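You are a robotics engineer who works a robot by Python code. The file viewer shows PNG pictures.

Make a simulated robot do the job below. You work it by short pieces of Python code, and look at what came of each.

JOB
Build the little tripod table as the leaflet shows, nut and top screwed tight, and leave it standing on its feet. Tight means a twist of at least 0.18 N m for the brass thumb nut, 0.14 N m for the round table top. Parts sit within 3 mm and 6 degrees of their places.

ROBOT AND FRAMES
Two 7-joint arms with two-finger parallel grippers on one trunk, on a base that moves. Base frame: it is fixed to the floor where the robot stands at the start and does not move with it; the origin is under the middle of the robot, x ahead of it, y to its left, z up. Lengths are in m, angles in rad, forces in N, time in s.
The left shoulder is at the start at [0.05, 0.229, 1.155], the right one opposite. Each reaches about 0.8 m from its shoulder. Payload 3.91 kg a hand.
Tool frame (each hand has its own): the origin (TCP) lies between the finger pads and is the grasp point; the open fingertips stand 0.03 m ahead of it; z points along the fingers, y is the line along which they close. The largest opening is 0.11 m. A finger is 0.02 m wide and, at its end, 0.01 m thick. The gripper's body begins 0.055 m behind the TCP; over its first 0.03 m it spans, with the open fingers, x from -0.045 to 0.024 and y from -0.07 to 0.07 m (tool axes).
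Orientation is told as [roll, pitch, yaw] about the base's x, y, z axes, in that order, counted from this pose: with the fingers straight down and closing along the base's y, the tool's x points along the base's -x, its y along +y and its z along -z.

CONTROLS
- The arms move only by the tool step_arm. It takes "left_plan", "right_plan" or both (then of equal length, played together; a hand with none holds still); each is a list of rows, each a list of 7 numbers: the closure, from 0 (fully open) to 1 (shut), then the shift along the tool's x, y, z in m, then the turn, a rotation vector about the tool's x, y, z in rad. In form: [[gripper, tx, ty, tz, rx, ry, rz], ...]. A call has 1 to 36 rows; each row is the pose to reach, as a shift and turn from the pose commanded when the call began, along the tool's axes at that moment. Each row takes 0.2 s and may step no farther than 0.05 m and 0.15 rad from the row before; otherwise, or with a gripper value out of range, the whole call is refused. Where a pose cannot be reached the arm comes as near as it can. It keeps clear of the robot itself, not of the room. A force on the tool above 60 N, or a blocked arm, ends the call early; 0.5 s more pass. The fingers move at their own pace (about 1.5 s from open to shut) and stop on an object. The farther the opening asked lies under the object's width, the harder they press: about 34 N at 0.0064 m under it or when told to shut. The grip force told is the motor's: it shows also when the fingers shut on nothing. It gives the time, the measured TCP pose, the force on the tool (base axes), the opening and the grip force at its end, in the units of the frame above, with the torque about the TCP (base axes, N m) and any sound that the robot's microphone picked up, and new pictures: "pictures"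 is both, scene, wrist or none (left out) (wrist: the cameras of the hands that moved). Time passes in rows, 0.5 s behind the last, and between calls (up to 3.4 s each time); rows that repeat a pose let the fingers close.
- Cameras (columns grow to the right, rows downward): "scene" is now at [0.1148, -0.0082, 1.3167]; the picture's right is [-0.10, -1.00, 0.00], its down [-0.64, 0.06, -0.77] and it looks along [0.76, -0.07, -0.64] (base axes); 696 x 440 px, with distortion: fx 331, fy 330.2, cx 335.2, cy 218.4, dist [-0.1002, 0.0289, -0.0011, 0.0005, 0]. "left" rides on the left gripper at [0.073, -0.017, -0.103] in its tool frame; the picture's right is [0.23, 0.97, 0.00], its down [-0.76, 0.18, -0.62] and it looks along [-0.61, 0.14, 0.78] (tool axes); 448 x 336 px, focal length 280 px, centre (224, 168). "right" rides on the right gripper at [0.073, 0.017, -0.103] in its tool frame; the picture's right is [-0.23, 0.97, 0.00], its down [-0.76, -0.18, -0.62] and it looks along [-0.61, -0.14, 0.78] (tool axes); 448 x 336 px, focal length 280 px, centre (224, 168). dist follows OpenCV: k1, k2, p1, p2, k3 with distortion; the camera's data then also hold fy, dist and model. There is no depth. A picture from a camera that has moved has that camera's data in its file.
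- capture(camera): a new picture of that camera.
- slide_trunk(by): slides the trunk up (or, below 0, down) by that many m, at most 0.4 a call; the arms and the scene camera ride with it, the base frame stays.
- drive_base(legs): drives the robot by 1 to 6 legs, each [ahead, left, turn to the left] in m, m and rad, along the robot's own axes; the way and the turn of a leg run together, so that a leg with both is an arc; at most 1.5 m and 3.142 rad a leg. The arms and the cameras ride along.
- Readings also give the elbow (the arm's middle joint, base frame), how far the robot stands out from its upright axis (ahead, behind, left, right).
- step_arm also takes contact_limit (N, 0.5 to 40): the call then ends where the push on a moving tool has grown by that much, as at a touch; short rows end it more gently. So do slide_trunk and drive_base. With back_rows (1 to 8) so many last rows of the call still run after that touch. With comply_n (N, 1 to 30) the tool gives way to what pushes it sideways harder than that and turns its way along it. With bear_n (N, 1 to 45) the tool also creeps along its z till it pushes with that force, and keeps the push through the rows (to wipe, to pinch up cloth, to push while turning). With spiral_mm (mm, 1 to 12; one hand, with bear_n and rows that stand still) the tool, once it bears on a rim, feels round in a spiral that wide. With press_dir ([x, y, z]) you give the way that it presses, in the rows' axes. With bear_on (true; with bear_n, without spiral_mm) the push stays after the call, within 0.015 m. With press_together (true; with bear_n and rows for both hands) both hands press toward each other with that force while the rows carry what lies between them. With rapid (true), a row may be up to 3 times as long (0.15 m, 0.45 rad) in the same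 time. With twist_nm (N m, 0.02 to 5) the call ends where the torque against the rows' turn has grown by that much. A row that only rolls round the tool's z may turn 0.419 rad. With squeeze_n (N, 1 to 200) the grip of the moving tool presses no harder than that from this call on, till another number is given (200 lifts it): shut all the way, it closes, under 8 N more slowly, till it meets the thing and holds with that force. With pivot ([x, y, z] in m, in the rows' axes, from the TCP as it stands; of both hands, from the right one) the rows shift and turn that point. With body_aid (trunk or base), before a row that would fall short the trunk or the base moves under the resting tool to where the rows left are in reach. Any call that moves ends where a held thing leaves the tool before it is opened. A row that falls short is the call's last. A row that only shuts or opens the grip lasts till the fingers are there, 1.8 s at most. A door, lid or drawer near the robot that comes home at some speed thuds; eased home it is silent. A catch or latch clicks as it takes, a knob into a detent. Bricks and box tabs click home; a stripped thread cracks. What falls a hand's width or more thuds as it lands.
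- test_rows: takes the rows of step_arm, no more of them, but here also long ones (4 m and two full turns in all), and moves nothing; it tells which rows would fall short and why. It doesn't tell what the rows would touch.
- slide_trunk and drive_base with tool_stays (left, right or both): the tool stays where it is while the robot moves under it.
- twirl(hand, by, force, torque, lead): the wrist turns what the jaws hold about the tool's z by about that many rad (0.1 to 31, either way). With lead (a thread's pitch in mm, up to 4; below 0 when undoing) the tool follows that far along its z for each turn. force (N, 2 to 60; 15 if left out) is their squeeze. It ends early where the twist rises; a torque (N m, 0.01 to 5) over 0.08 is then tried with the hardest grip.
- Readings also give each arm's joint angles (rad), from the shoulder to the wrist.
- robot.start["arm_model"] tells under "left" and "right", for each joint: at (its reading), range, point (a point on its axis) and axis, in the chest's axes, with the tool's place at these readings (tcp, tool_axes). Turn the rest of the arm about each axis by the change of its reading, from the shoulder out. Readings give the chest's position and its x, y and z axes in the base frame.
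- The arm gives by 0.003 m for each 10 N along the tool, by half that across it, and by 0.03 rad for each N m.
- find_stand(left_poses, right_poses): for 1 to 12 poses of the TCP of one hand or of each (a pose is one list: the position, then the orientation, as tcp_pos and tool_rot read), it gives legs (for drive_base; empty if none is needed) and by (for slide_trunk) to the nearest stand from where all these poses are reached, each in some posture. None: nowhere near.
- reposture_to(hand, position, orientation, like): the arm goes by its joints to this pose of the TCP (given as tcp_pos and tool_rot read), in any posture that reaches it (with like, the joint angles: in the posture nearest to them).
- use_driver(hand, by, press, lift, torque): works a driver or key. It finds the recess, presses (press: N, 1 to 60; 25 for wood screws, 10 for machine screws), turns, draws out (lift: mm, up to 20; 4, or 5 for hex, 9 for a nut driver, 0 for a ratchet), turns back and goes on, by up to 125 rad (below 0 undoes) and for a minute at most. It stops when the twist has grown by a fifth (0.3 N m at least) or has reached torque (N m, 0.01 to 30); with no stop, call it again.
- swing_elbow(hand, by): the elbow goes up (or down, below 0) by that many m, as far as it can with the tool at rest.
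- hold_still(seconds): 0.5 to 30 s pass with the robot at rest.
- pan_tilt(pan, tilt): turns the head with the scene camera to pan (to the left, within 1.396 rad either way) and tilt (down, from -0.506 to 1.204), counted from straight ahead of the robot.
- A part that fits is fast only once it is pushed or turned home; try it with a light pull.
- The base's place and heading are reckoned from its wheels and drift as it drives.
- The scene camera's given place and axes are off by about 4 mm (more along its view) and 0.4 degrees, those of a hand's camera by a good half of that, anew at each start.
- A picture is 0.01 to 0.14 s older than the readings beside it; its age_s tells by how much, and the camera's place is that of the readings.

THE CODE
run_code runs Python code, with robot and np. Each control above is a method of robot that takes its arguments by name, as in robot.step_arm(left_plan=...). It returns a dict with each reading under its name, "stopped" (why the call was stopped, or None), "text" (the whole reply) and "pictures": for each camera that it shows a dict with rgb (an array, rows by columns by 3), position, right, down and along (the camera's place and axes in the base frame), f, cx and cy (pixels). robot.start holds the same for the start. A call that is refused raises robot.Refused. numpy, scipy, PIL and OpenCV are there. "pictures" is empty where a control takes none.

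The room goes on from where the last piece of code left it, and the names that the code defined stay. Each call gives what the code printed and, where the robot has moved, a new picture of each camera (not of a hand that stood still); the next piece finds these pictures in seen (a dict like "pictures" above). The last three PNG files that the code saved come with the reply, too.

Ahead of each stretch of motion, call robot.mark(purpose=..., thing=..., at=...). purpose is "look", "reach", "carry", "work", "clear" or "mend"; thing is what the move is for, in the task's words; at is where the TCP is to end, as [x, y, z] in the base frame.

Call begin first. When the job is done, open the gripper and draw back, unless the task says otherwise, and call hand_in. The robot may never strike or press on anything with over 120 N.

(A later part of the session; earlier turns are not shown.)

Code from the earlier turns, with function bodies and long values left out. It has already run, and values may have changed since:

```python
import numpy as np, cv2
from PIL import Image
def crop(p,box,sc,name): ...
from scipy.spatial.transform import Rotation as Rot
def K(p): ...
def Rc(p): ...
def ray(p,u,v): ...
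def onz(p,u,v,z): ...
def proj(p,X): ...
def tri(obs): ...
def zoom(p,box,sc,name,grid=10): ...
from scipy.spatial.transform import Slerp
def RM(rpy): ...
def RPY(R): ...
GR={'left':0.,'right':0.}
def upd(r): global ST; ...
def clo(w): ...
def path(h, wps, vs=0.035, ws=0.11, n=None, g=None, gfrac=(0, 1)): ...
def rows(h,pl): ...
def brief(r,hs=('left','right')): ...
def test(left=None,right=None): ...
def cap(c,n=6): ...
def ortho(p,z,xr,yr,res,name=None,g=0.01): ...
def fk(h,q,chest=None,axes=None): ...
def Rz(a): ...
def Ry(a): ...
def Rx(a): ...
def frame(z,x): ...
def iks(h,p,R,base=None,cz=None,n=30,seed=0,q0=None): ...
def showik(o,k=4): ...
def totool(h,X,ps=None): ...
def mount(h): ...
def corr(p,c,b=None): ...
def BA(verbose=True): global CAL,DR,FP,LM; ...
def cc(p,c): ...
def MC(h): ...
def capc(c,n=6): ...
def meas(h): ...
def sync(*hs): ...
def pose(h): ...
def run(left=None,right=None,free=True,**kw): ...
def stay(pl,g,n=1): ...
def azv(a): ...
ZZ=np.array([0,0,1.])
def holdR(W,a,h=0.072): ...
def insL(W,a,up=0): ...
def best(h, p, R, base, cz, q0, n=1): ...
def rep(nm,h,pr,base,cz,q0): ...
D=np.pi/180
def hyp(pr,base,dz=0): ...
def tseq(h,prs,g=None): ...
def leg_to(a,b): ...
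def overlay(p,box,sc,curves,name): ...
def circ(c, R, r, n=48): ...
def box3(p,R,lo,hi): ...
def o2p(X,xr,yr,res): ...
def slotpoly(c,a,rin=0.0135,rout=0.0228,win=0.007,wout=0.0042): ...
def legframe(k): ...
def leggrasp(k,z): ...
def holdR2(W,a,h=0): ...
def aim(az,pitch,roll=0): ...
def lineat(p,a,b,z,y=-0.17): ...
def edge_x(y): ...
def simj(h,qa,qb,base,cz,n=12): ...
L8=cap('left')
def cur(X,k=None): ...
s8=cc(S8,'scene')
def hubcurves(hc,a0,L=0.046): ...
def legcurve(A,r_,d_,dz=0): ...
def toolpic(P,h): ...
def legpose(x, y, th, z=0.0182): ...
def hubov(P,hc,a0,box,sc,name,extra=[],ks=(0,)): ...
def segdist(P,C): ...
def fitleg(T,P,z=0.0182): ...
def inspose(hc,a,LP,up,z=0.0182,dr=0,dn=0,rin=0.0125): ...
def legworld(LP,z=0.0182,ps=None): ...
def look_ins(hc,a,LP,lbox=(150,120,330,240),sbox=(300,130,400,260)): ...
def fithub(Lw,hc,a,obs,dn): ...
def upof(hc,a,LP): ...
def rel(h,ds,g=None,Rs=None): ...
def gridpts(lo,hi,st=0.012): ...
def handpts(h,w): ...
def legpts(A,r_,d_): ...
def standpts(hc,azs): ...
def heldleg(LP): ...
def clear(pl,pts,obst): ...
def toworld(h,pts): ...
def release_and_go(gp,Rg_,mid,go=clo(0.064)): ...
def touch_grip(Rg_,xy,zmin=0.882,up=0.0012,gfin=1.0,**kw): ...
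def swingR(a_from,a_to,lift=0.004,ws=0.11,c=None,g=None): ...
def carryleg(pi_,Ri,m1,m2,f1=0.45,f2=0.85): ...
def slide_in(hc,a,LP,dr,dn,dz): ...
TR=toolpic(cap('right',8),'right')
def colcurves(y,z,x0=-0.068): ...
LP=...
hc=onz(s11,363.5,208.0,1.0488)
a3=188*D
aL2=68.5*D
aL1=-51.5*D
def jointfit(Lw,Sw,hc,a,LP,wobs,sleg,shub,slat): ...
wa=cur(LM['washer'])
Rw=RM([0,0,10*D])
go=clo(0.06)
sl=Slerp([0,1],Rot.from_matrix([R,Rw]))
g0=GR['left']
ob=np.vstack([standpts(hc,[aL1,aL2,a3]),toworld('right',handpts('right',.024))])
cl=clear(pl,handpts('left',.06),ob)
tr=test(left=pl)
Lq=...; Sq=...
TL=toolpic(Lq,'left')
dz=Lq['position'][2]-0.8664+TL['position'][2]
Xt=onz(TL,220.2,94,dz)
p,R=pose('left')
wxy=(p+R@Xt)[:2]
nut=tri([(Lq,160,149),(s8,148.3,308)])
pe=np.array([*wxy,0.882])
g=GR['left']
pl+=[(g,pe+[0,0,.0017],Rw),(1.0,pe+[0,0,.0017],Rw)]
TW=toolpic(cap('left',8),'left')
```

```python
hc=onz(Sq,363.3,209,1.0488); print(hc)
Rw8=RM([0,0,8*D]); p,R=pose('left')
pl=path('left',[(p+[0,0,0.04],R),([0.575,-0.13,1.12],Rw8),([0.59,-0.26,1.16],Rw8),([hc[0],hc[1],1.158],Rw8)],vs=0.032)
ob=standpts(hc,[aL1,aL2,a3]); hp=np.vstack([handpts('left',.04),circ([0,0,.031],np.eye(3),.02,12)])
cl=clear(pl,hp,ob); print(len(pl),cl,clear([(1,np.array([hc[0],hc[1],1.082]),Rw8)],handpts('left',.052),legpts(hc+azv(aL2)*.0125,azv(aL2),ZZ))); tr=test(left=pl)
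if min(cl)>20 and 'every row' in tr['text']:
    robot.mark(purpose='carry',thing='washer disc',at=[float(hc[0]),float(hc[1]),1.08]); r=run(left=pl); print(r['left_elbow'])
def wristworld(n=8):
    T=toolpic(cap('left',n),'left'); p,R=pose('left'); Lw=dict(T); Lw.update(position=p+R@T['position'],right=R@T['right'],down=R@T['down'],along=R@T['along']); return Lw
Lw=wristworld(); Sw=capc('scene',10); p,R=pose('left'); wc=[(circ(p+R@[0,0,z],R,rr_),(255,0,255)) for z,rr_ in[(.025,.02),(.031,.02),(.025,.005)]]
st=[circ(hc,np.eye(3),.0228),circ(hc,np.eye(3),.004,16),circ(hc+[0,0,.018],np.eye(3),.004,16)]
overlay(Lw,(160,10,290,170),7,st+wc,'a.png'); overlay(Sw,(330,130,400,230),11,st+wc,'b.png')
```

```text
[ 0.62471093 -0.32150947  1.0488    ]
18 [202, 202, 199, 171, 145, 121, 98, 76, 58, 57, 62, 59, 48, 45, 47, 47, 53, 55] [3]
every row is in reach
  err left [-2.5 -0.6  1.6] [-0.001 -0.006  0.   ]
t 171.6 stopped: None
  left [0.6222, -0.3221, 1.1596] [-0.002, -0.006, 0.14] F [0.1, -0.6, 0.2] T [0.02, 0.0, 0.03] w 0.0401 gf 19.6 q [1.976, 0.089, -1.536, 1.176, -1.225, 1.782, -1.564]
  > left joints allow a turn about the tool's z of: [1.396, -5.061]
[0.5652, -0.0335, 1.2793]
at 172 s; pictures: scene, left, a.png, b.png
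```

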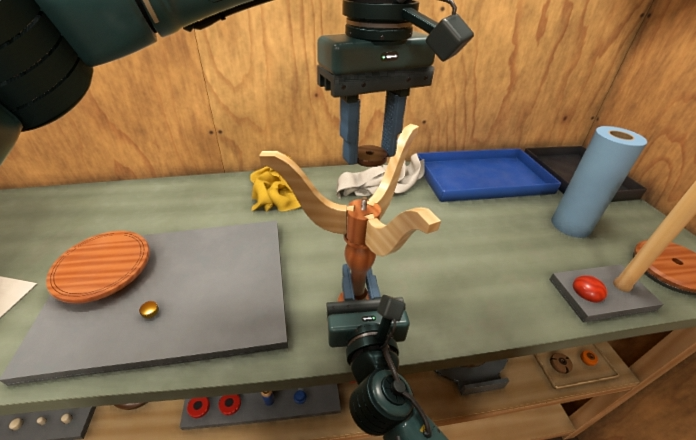

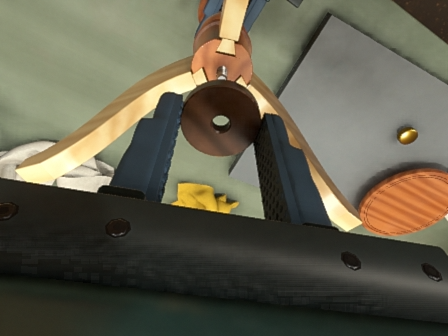

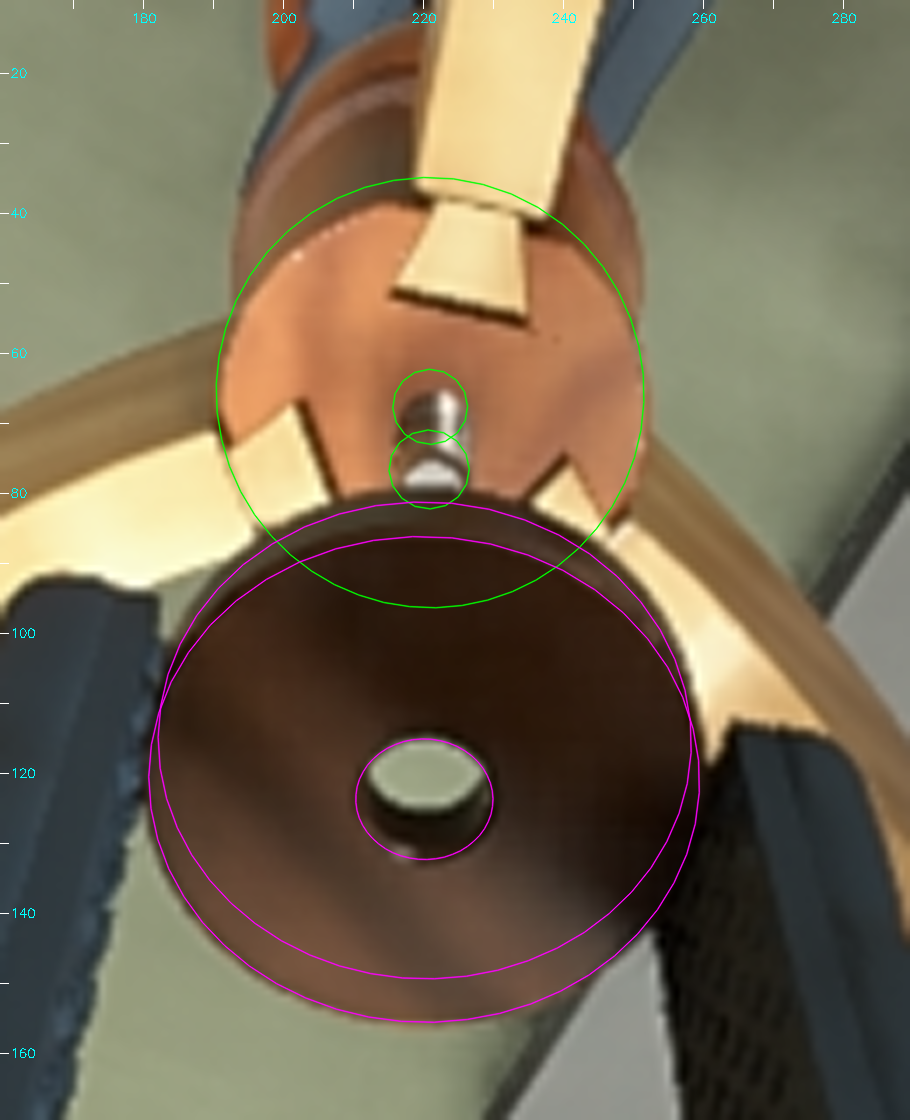

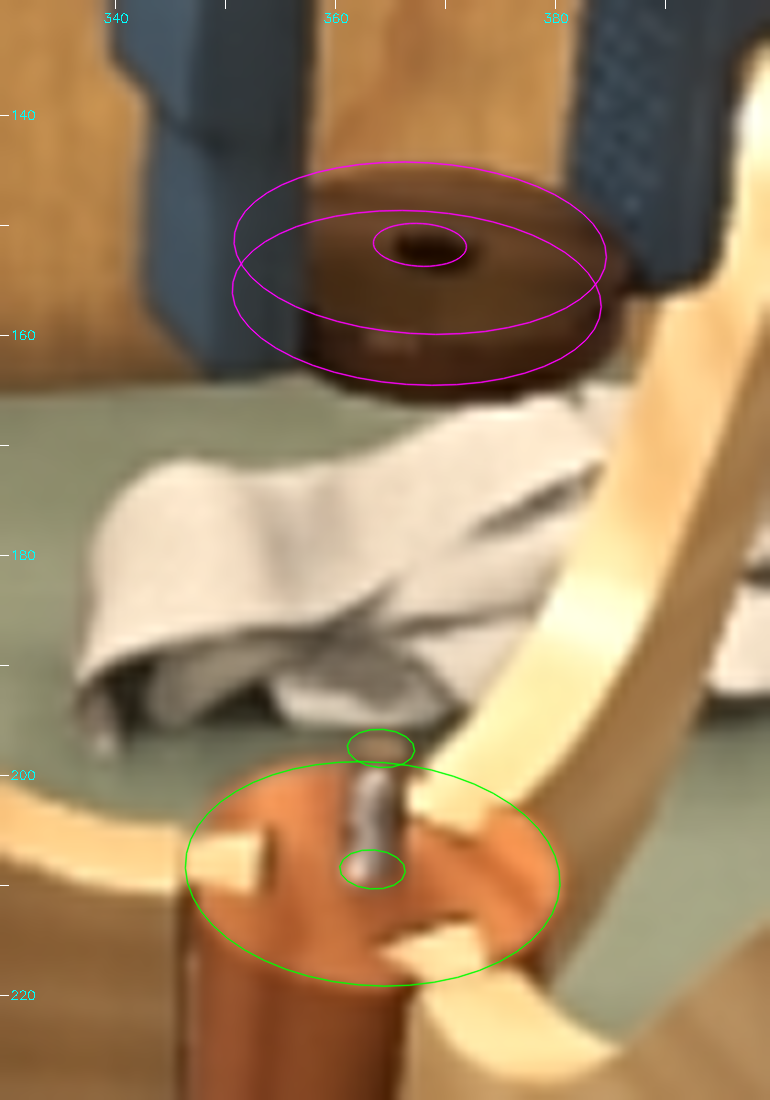

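```python
sb=onz(Lw,221.3,70.5,1.0488); p,R=pose('left'); print(sb,sb-p, 'axis lean',R[:,2])
STUD=sb.copy()
hole=np.array([0.0002,0.0002,0.032]); tp=lambda z:np.array([sb[0],sb[1],z])-Rw8@hole
robot.mark(purpose='carry',thing='washer disc',at=list(map(float,tp(1.0488))))
r=run(left=path('left',[(tp(1.075),Rw8)],vs=0.018))
r=run(left=path('left',[(tp(1.043),Rw8)],n=9),contact_limit=3); print('bottom z',meas('left')[0][2]-0.0325,r['right_wrist_force'])
zoom(cap('scene',8),(320,160,410,240),10,'a.png');
```

```text
[ 0.62662676 -0.32044869  1.0488    ] [ 0.00266912  0.00123793 -0.10968   ] axis lean [ 1.86606753e-03 -3.43195818e-04 -9.99998200e-01]
  err left [-1.2  0.   0.1] [-0.001 -0.006  0.   ]
t 172.9 stopped: None
  left [0.6257, -0.3206, 1.1071] [-0.002, -0.006, 0.14] F [-0.1, 0.1, 0.1] T [-0.01, -0.03, 0.01] w 0.0401 gf 20.1 q [1.908, 0.126, -1.599, 1.272, -1.26, 1.679, -1.538]
  > left joints allow a turn about the tool's z of: [1.396, -5.061]
  err left [-1.5  0.1  6. ] [-0.001 -0.006  0.001]
t 175.1 stopped: stopped in row 8 (left hand): the force on the tool changed by as much as was asked; the commanded pose now lies on the row's line, as far along as the tool got
  left [0.6254, -0.3205, 1.081] [-0.002, -0.006, 0.141] F [-0.4, 0.3, -0.1] T [-0.01, 0.0, 0.02] w 0.0401 gf 19.4 q [1.868, 0.138, -1.62, 1.312, -1.29, 1.637, -1.52]
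  > left joints allow a turn about the tool's z of: [1.396, -4.887]
  > stopped in row 8 (left hand): the force on the tool changed by as much as was asked; the commanded pose now lies on the row's line, as far along as the tool got
bottom z 1.0485 [-0.5, 0.5, -1.4]
at 175 s; pictures: scene, right, left, a.png
```

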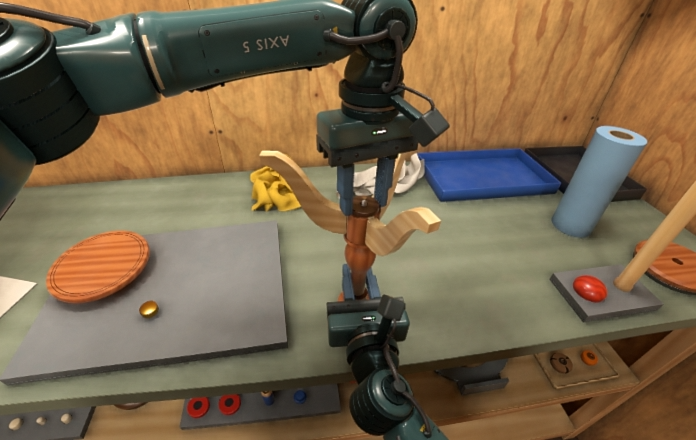

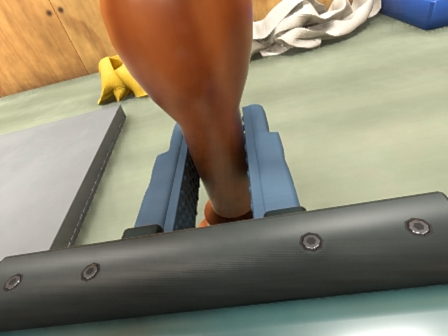

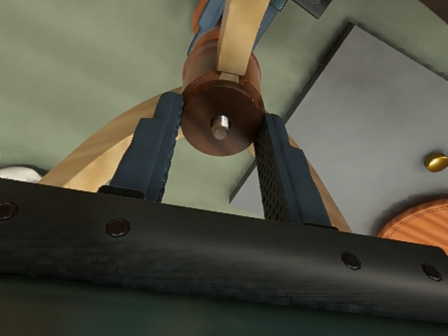

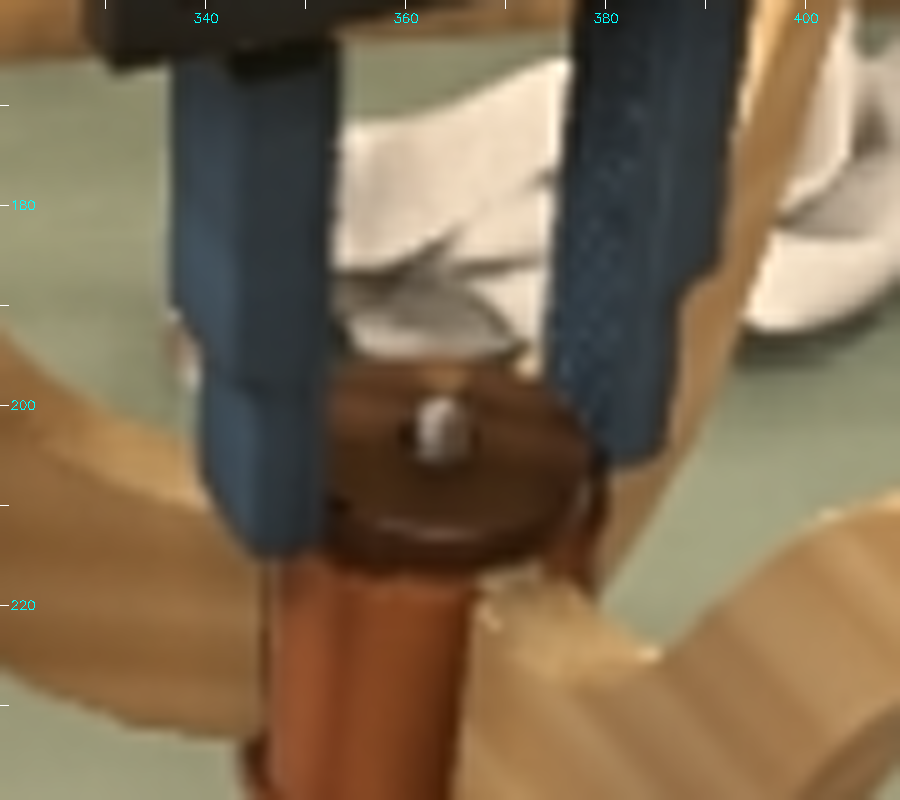

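```python
TWs=toolpic(cap('left',8),'left'); PW=pose('left'); zoom(TWs,(185,90,255,160),10,'a.png')
zoom(TR,(245,10,325,55),14,'b.png')
nu=np.array([0.6765,0.0235,0.869]); go=clo(0.048); p,R=pose('left'); g0=GR['left']; GR['left']=go
Rn=RM([0,0,30*D])
pl=[(go,p,R)]+path('left',[(p+[0,0,0.055],R),([0.595,-0.25,1.155],R),([0.60,-0.12,1.11],RM([0,0,15*D])),([nu[0],nu[1],0.98],Rn),([nu[0],nu[1],0.93],Rn)],vs=0.032); GR['left']=g0
cl=clear(pl,handpts('left',.048),standpts(hc,[aL1,aL2,a3])); print(len(pl),cl); tr=test(left=pl)
if min(cl[4:])>10 and 'every row' in tr['text']:
    robot.mark(purpose='reach',thing='brass thumb nut',at=[float(nu[0]),float(nu[1]),0.892]); r=run(left=pl)
    Lq=capc('left',8); overlay(Lq,(170,50,280,150),9,[circ(nu,np.eye(3),.014),circ(nu-[0,0,.008],np.eye(3),.014)],'c.png')
```

```text
19 [1, 5, 18, 35, 33, 43, 42, 37, 45, 48, 55, 73, 90, 110, 134, 146, 147, 150, 151]
every row is in reach
  err left [ 1.8 -0.5  0.8] [ 0.005  0.001 -0.008]
t 179.4 stopped: None
  left [0.6783, 0.023, 0.9308] [0.005, -0.002, 0.516] F [-0.7, 0.3, 0.1] T [0.01, -0.01, -0.04] w 0.0481 gf 0.1 q [1.618, 1.164, -1.742, 1.883, -1.595, 1.45, -1.602]
  > left joints allow a turn about the tool's z of: [1.396, -4.538]
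at 179 s; pictures: scene, right, left, a.png, b.png, c.png
```

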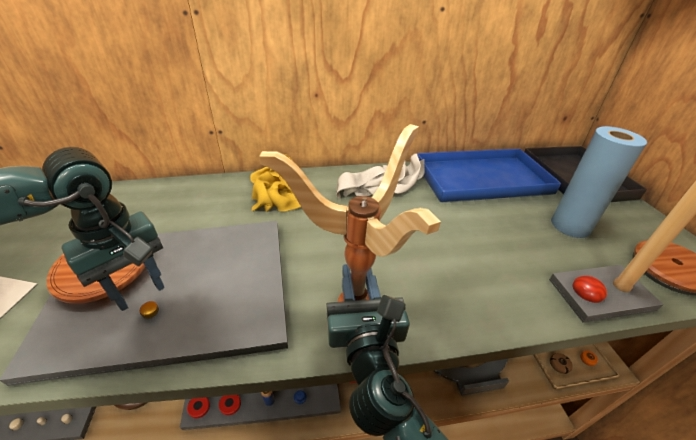

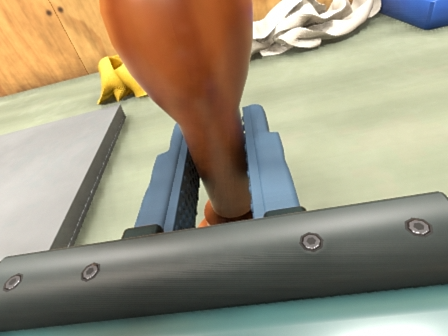

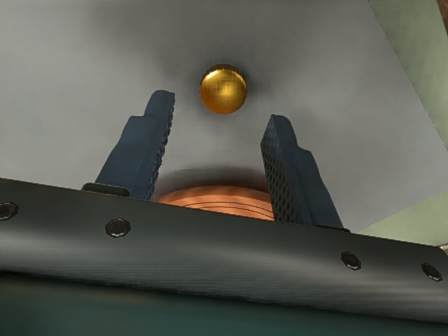

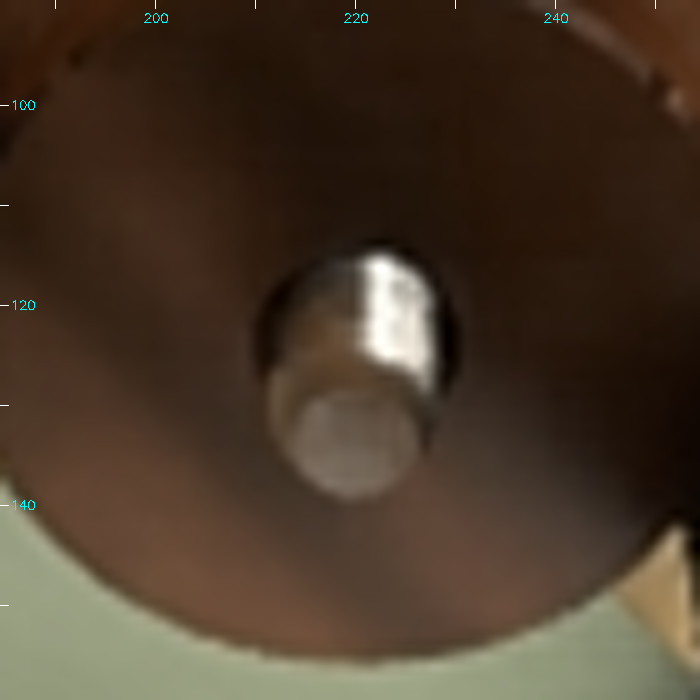

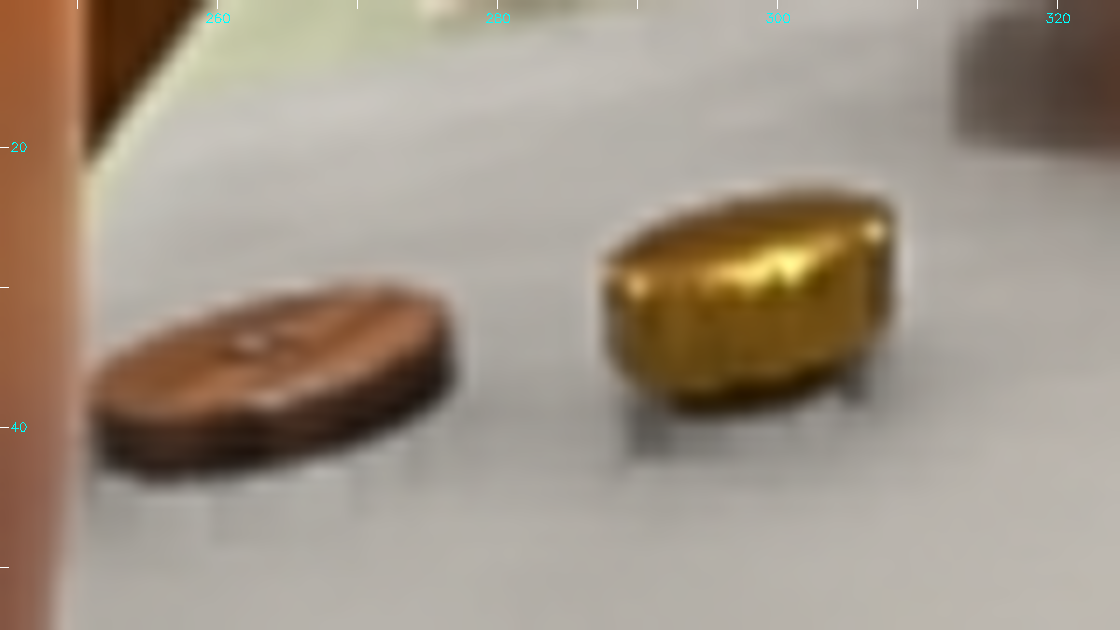

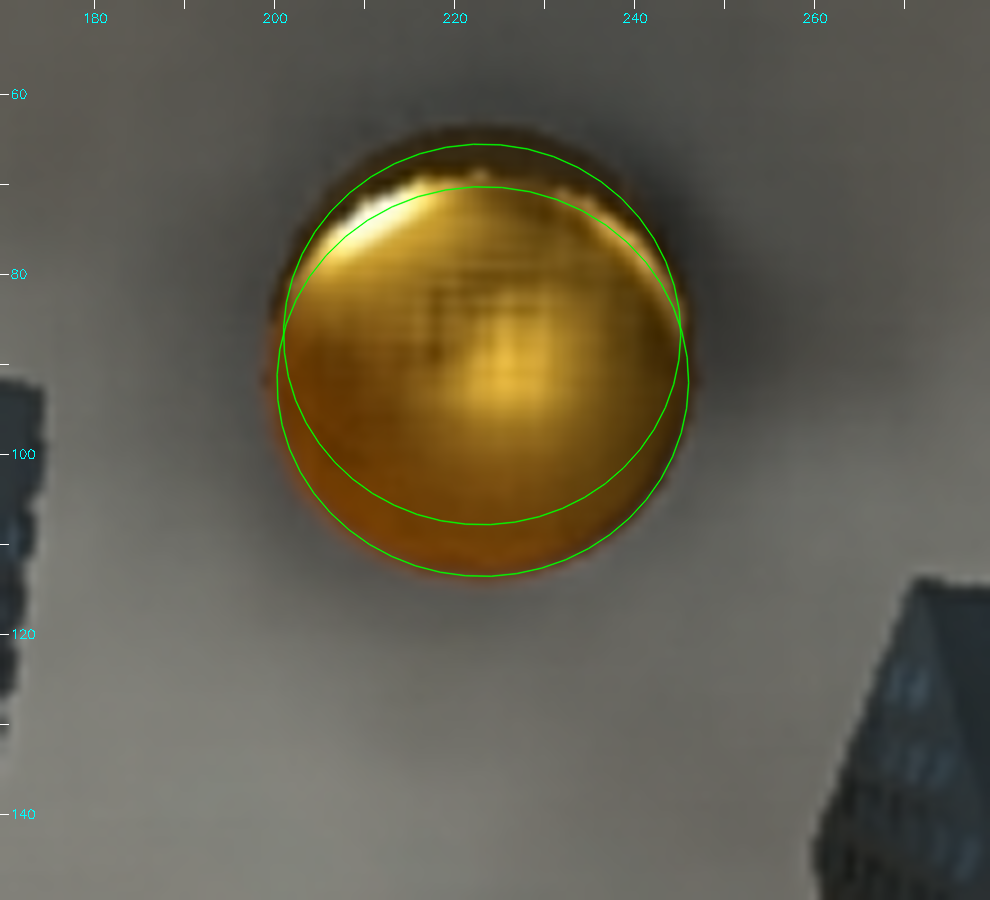

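```python
Sq=capc('scene',10); zoom(Sq,(130,290,170,330),20,'b.png')
X,e=tri([(Lq,223,91.3),(Sq,149,308.7)]); print(X,e)
TL=toolpic(Lq,'left'); p,R=pose('left')
for z in(.869,.871,.873):
    dz=Lq['position'][2]-z+TL['position'][2]; Xt=onz(TL,223,91.3,dz); print(z,Xt.round(4),(p+R@Xt).round(4))
dz=Lq['position'][2]-0.8715+TL['position'][2]; nxy=(p+R@onz(TL,223,91.3,dz))[:2]
robot.mark(purpose='reach',thing='brass thumb nut',at=[float(nxy[0]),float(nxy[1]),0.8935])
pl=path('left',[([*nxy,0.91],Rn),([*nxy,0.8935],Rn)],n=6); pl=stay(pl,1.0)
r=run(left=pl,squeeze_n=25)
TN=toolpic(cap('left',8),'left'); overlay(TN,(170,80,280,180),9,[circ([0,0,z],np.eye(3),.0147) for z in(.021,.031)],'a.png')
```

```text
[0.67598151 0.02217261 0.86881221] [0.0006, 0.0006]
0.869 [0.0019 0.0011 0.0617] [0.6749 0.0235 0.8685]
0.871 [0.0027 0.0009 0.0597] [0.6742 0.0229 0.8705]
0.873 [0.0035 0.0007 0.0577] [0.6736 0.0223 0.8725]
  err left [0.4 0.  1.8] [-0.003  0.003  0.002]
t 181.8 stopped: None
  left [0.6745, 0.0228, 0.8953] [-0.001, 0.004, 0.526] F [0.1, -0.5, 1.8] T [-0.01, -0.02, 0.03] w 0.0274 gf 19.1 q [1.562, 1.159, -1.794, 1.876, -1.641, 1.353, -1.587]
  > left joints allow a turn about the tool's z of: [1.396, -4.538]
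at 182 s; pictures: scene, right, left, b.png, a.png
```

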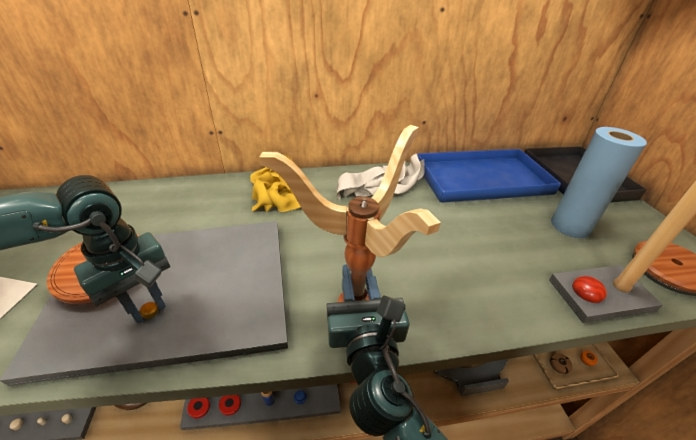

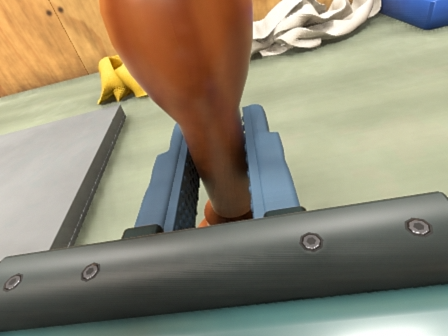

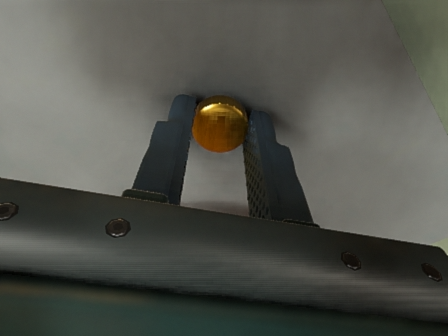

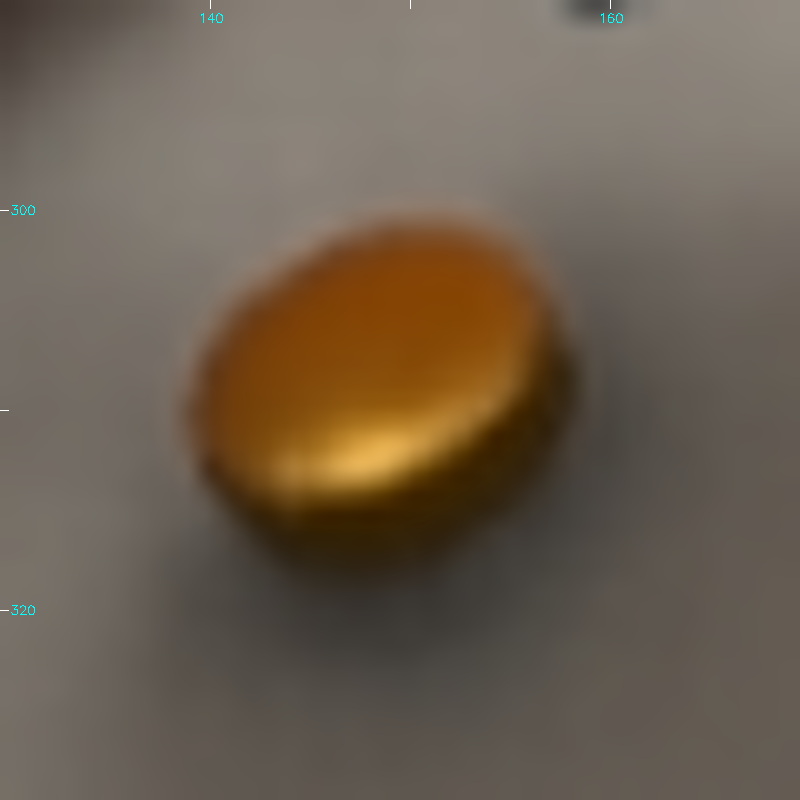

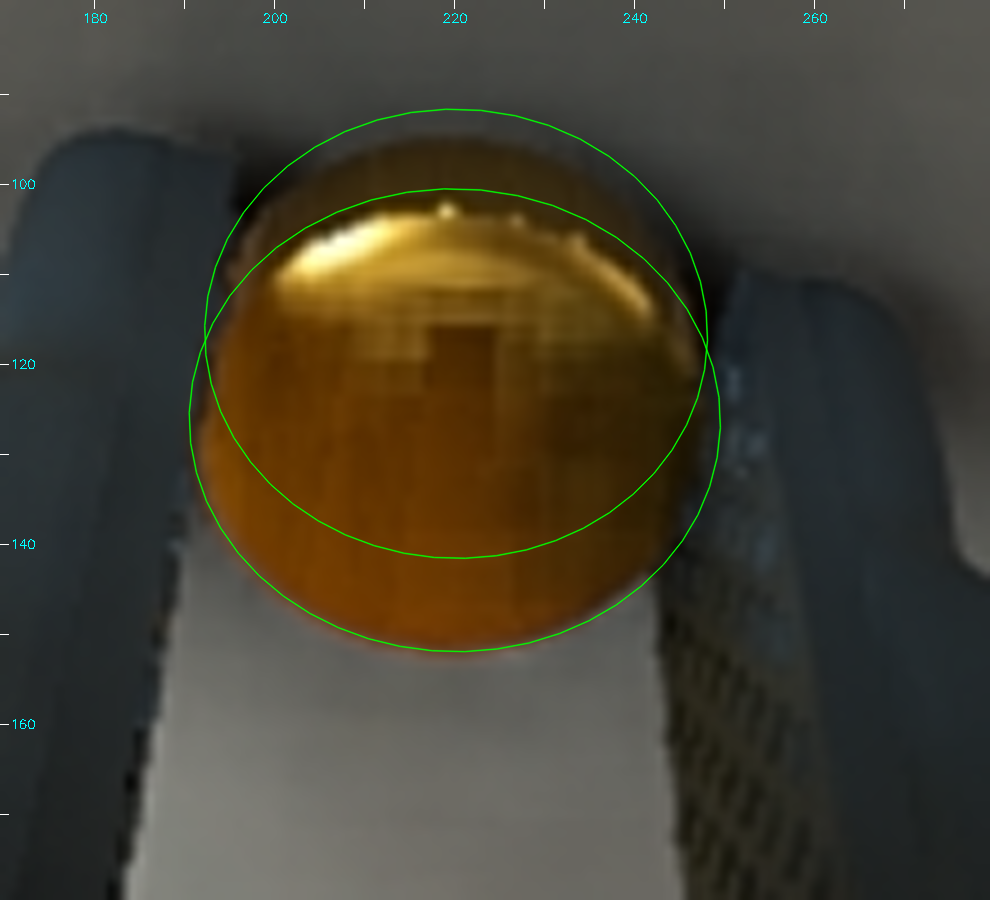

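```python
Sq=capc('scene',14); p,R=pose('left'); w=0.0274
for z in(.019,.021,.023): print(z,onz(TN,220,127.7,z).round(4))
cs=[(box3(p,R,[-.01,s_*(w/2+.001),0],[.01,s_*(w/2+.011),.029]),(255,0,255)) for s_ in(-1,1)]
cs+=[circ(p+R@[-0.001,0,z],R,.014) for z in(.021,.031)]
overlay(Sq,(122,280,178,330),18,cs,'a.png'); zoom(Sq,(122,280,178,330),18,'b.png');
```

```text
0.019 [ 0.0012 -0.0003  0.019 ]
0.021 [ 0.0001 -0.      0.021 ]
0.023 [-0.0011  0.0002  0.023 ]
at 182 s; pictures: a.png, b.png
```

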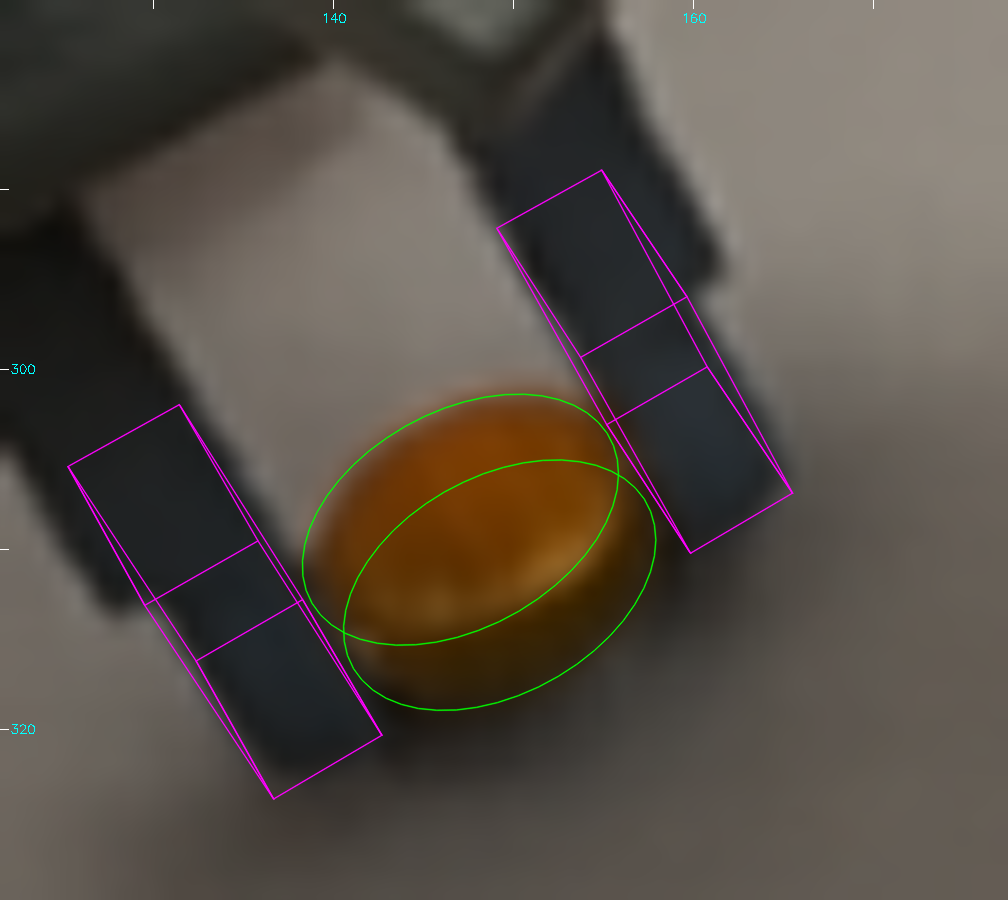

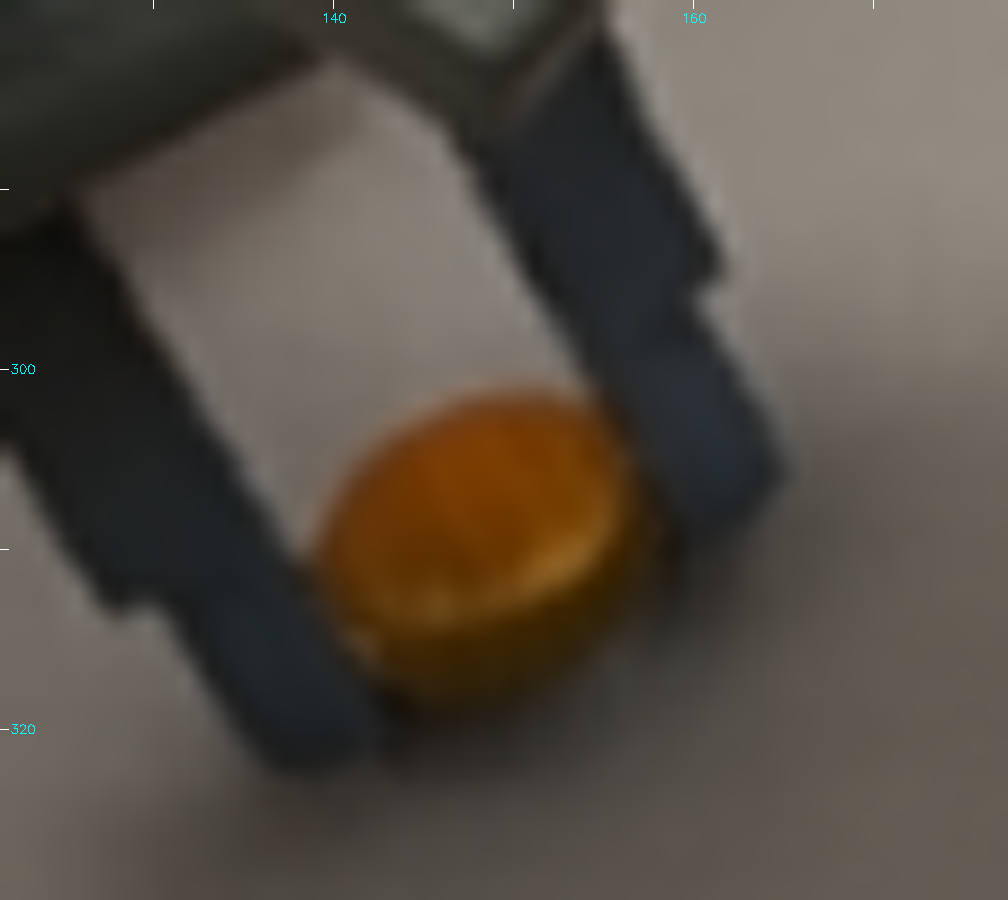

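```python
p,R=pose('left'); Y=lambda a:RM([0,0,a*D])
pl=path('left',[(p+[0,0,0.04],Y(35)),([0.62,-0.06,1.08],Y(95)),([0.60,-0.18,1.16],Y(150)),([STUD[0],STUD[1],1.165],Y(200))],vs=0.03,ws=0.118)
cl=clear(pl,np.vstack([handpts('left',.028),circ([0,0,.035],np.eye(3),.014,8)]),standpts(hc,[aL1,aL2,a3])); print(len(pl),cl); tr=test(left=pl)
if min(cl)>20 and 'every row' in tr['text']:
    robot.mark(purpose='carry',thing='brass thumb nut',at=[float(STUD[0]),float(STUD[1]),1.10]); r=run(left=pl); print(r['left_elbow'])
def look_nut(lbox=(160,10,290,170)):
    Lw=wristworld(); Sw=capc('scene',10); p,R=pose('left'); wc=[(circ(p+R@[-.0005,0,z],R,rr_),(255,0,255)) for z,rr_ in[(.022,.014),(.032,.014)]]
    st=[circ(hc+[0,0,.0075],np.eye(3),.02),circ(hc+[0,0,.0075],np.eye(3),.005,16),circ(hc+[0,0,.018],np.eye(3),.003,16)]
    overlay(Lw,lbox,7,st+wc,'a.png'); overlay(Sw,(330,130,400,230),11,st+wc,'b.png'); return Lw,Sw
Lw,Sw=look_nut()
```

```text
27 [163, 156, 147, 133, 114, 95, 78, 63, 50, 46, 54, 60, 67, 78, 82, 68, 59, 54, 42, 32, 30, 32, 40, 49, 56, 61, 63]
every row is in reach
  err left [ 0.7 -1.3  0.7] [0.003 0.004 0.002]
t 187.6 stopped: None
  left [0.6273, -0.3217, 1.1657] [-0.004, -0.003, -2.791] F [0.0, 0.1, -0.5] T [0.01, 0.02, -0.04] w 0.0269 gf 20.4 q [2.121, 0.066, -1.766, 1.129, -1.007, 1.677, 1.693]
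  > left joints allow a turn about the tool's z of: [4.712, -1.745]
[0.5452, -0.0345, 1.3133]
at 188 s; pictures: scene, right, left, a.png, b.png
```

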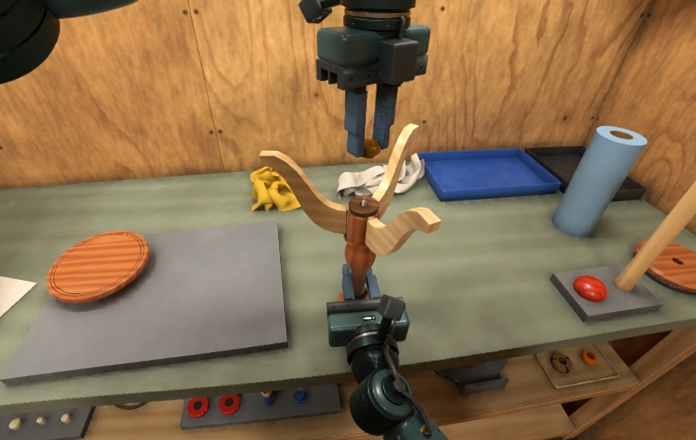

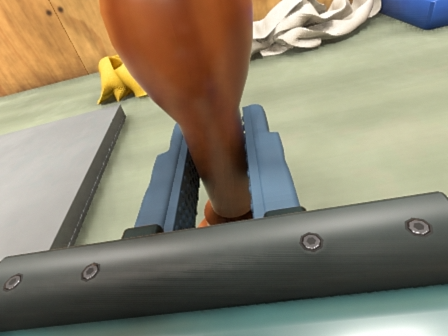

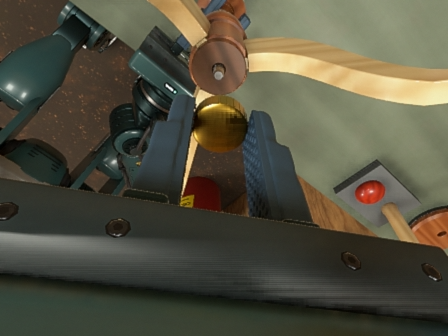

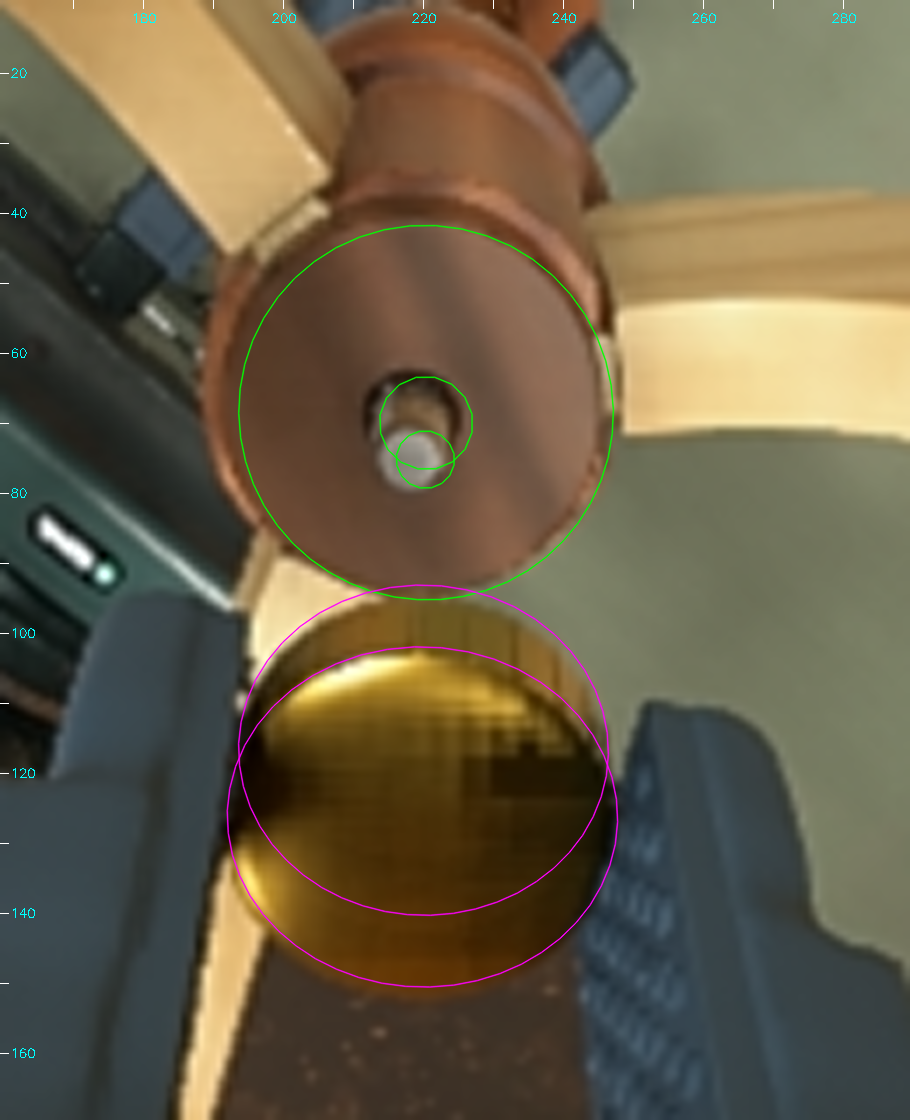

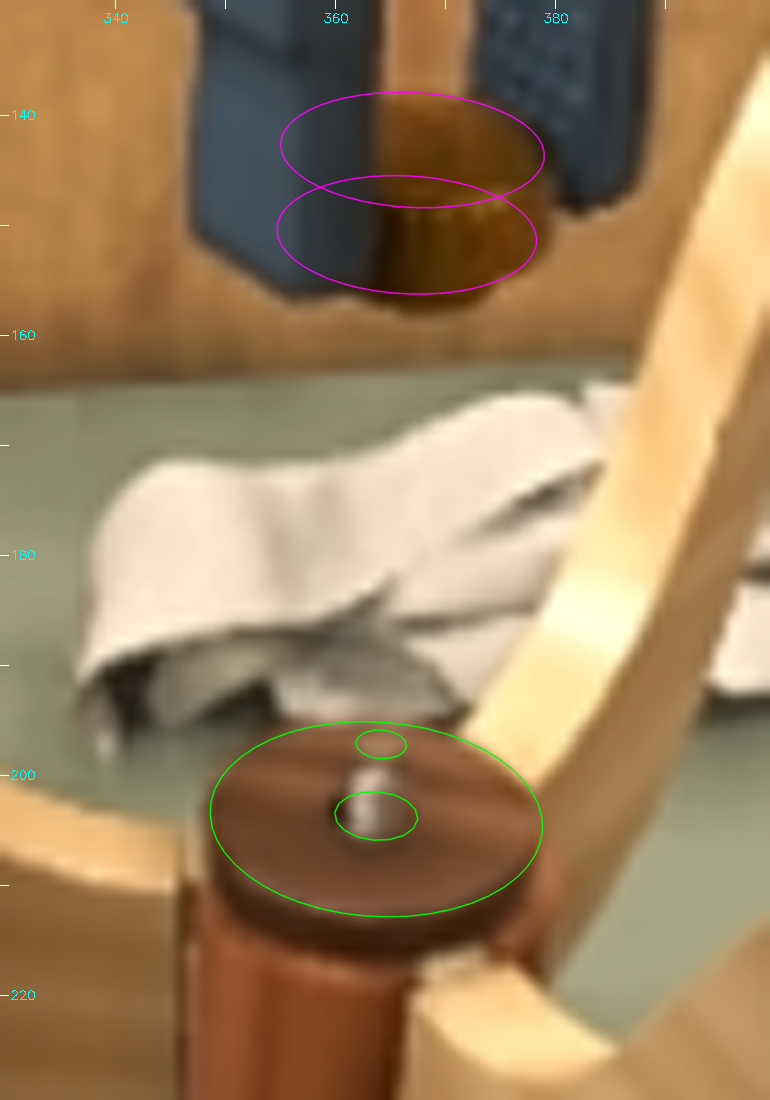

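```python
sb=onz(Lw,217.8,74.7,1.0668); print(sb,pose('left')[0])
R2=Y(200); xy=np.array([sb[0]+0.0004,sb[1]])-(R2@[-.0005,0,0])[:2]; print(xy)
robot.mark(purpose='carry',thing='brass thumb nut',at=[float(xy[0]),float(xy[1]),1.10])
r=run(left=path('left',[([*xy,1.112],R2)],vs=0.018),free=False)
Sa=capc('scene',10)
r=run(left=path('left',[([*xy,1.092],R2)],n=8),contact_limit=3); print(r['right_wrist_force'])
Sb=capc('scene',10)
Image.fromarray(np.hstack([zoom(Sa,(335,165,395,225),11,'a.png'),zoom(Sb,(335,165,395,225),11,'a.png')])).save('a.png')
TN2=toolpic(cap('left',8),'left'); overlay(TN2,(170,60,280,170),8,[circ([-.0005,0,.022],np.eye(3),.014),circ([-.0005,0,.0445],np.eye(3),.02),circ([-.0005,0,.052],np.eye(3),.0228)],'b.png')
```

```text
[ 0.62402027 -0.31990738  1.0668    ] [ 0.62682873 -0.32082409  1.16521   ]
[ 0.62489011 -0.31973637]
  err left [ 1.5  0.3 -0.8] [ 0.003  0.004 -0.   ]
t 188.8 stopped: None
  left [0.6264, -0.3194, 1.1112] [-0.004, -0.003, -2.793] F [0.0, 0.1, -0.9] T [-0.01, 0.05, -0.02] w 0.0269 gf 20.5 q [2.053, 0.108, -1.806, 1.264, -1.059, 1.562, 1.749]
  > left joints allow a turn about the tool's z of: [4.712, -1.571]
  err left [-0.5 -1.1  7.6] [ 0.001  0.004 -0.   ]
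t 190.7 stopped: stopped in row 7 (left hand): the force on the tool changed by as much as was asked; the commanded pose now lies on the row's line, as far along as the tool got
  left [0.6244, -0.3208, 1.0996] [-0.002, -0.003, -2.793] F [0.3, -0.2, -0.1] T [-0.02, -0.03, 0.02] w 0.0269 gf 20.5 q [2.035, 0.108, -1.815, 1.281, -1.072, 1.538, 1.759]
  > left joints allow a turn about the tool's z of: [4.712, -1.571]
  > stopped in row 7 (left hand): the force on the tool changed by as much as was asked; the commanded pose now lies on the row's line, as far along as the tool got
[-0.3, -0.2, -0.3]
at 191 s; pictures: scene, right, left, a.png, b.png
```

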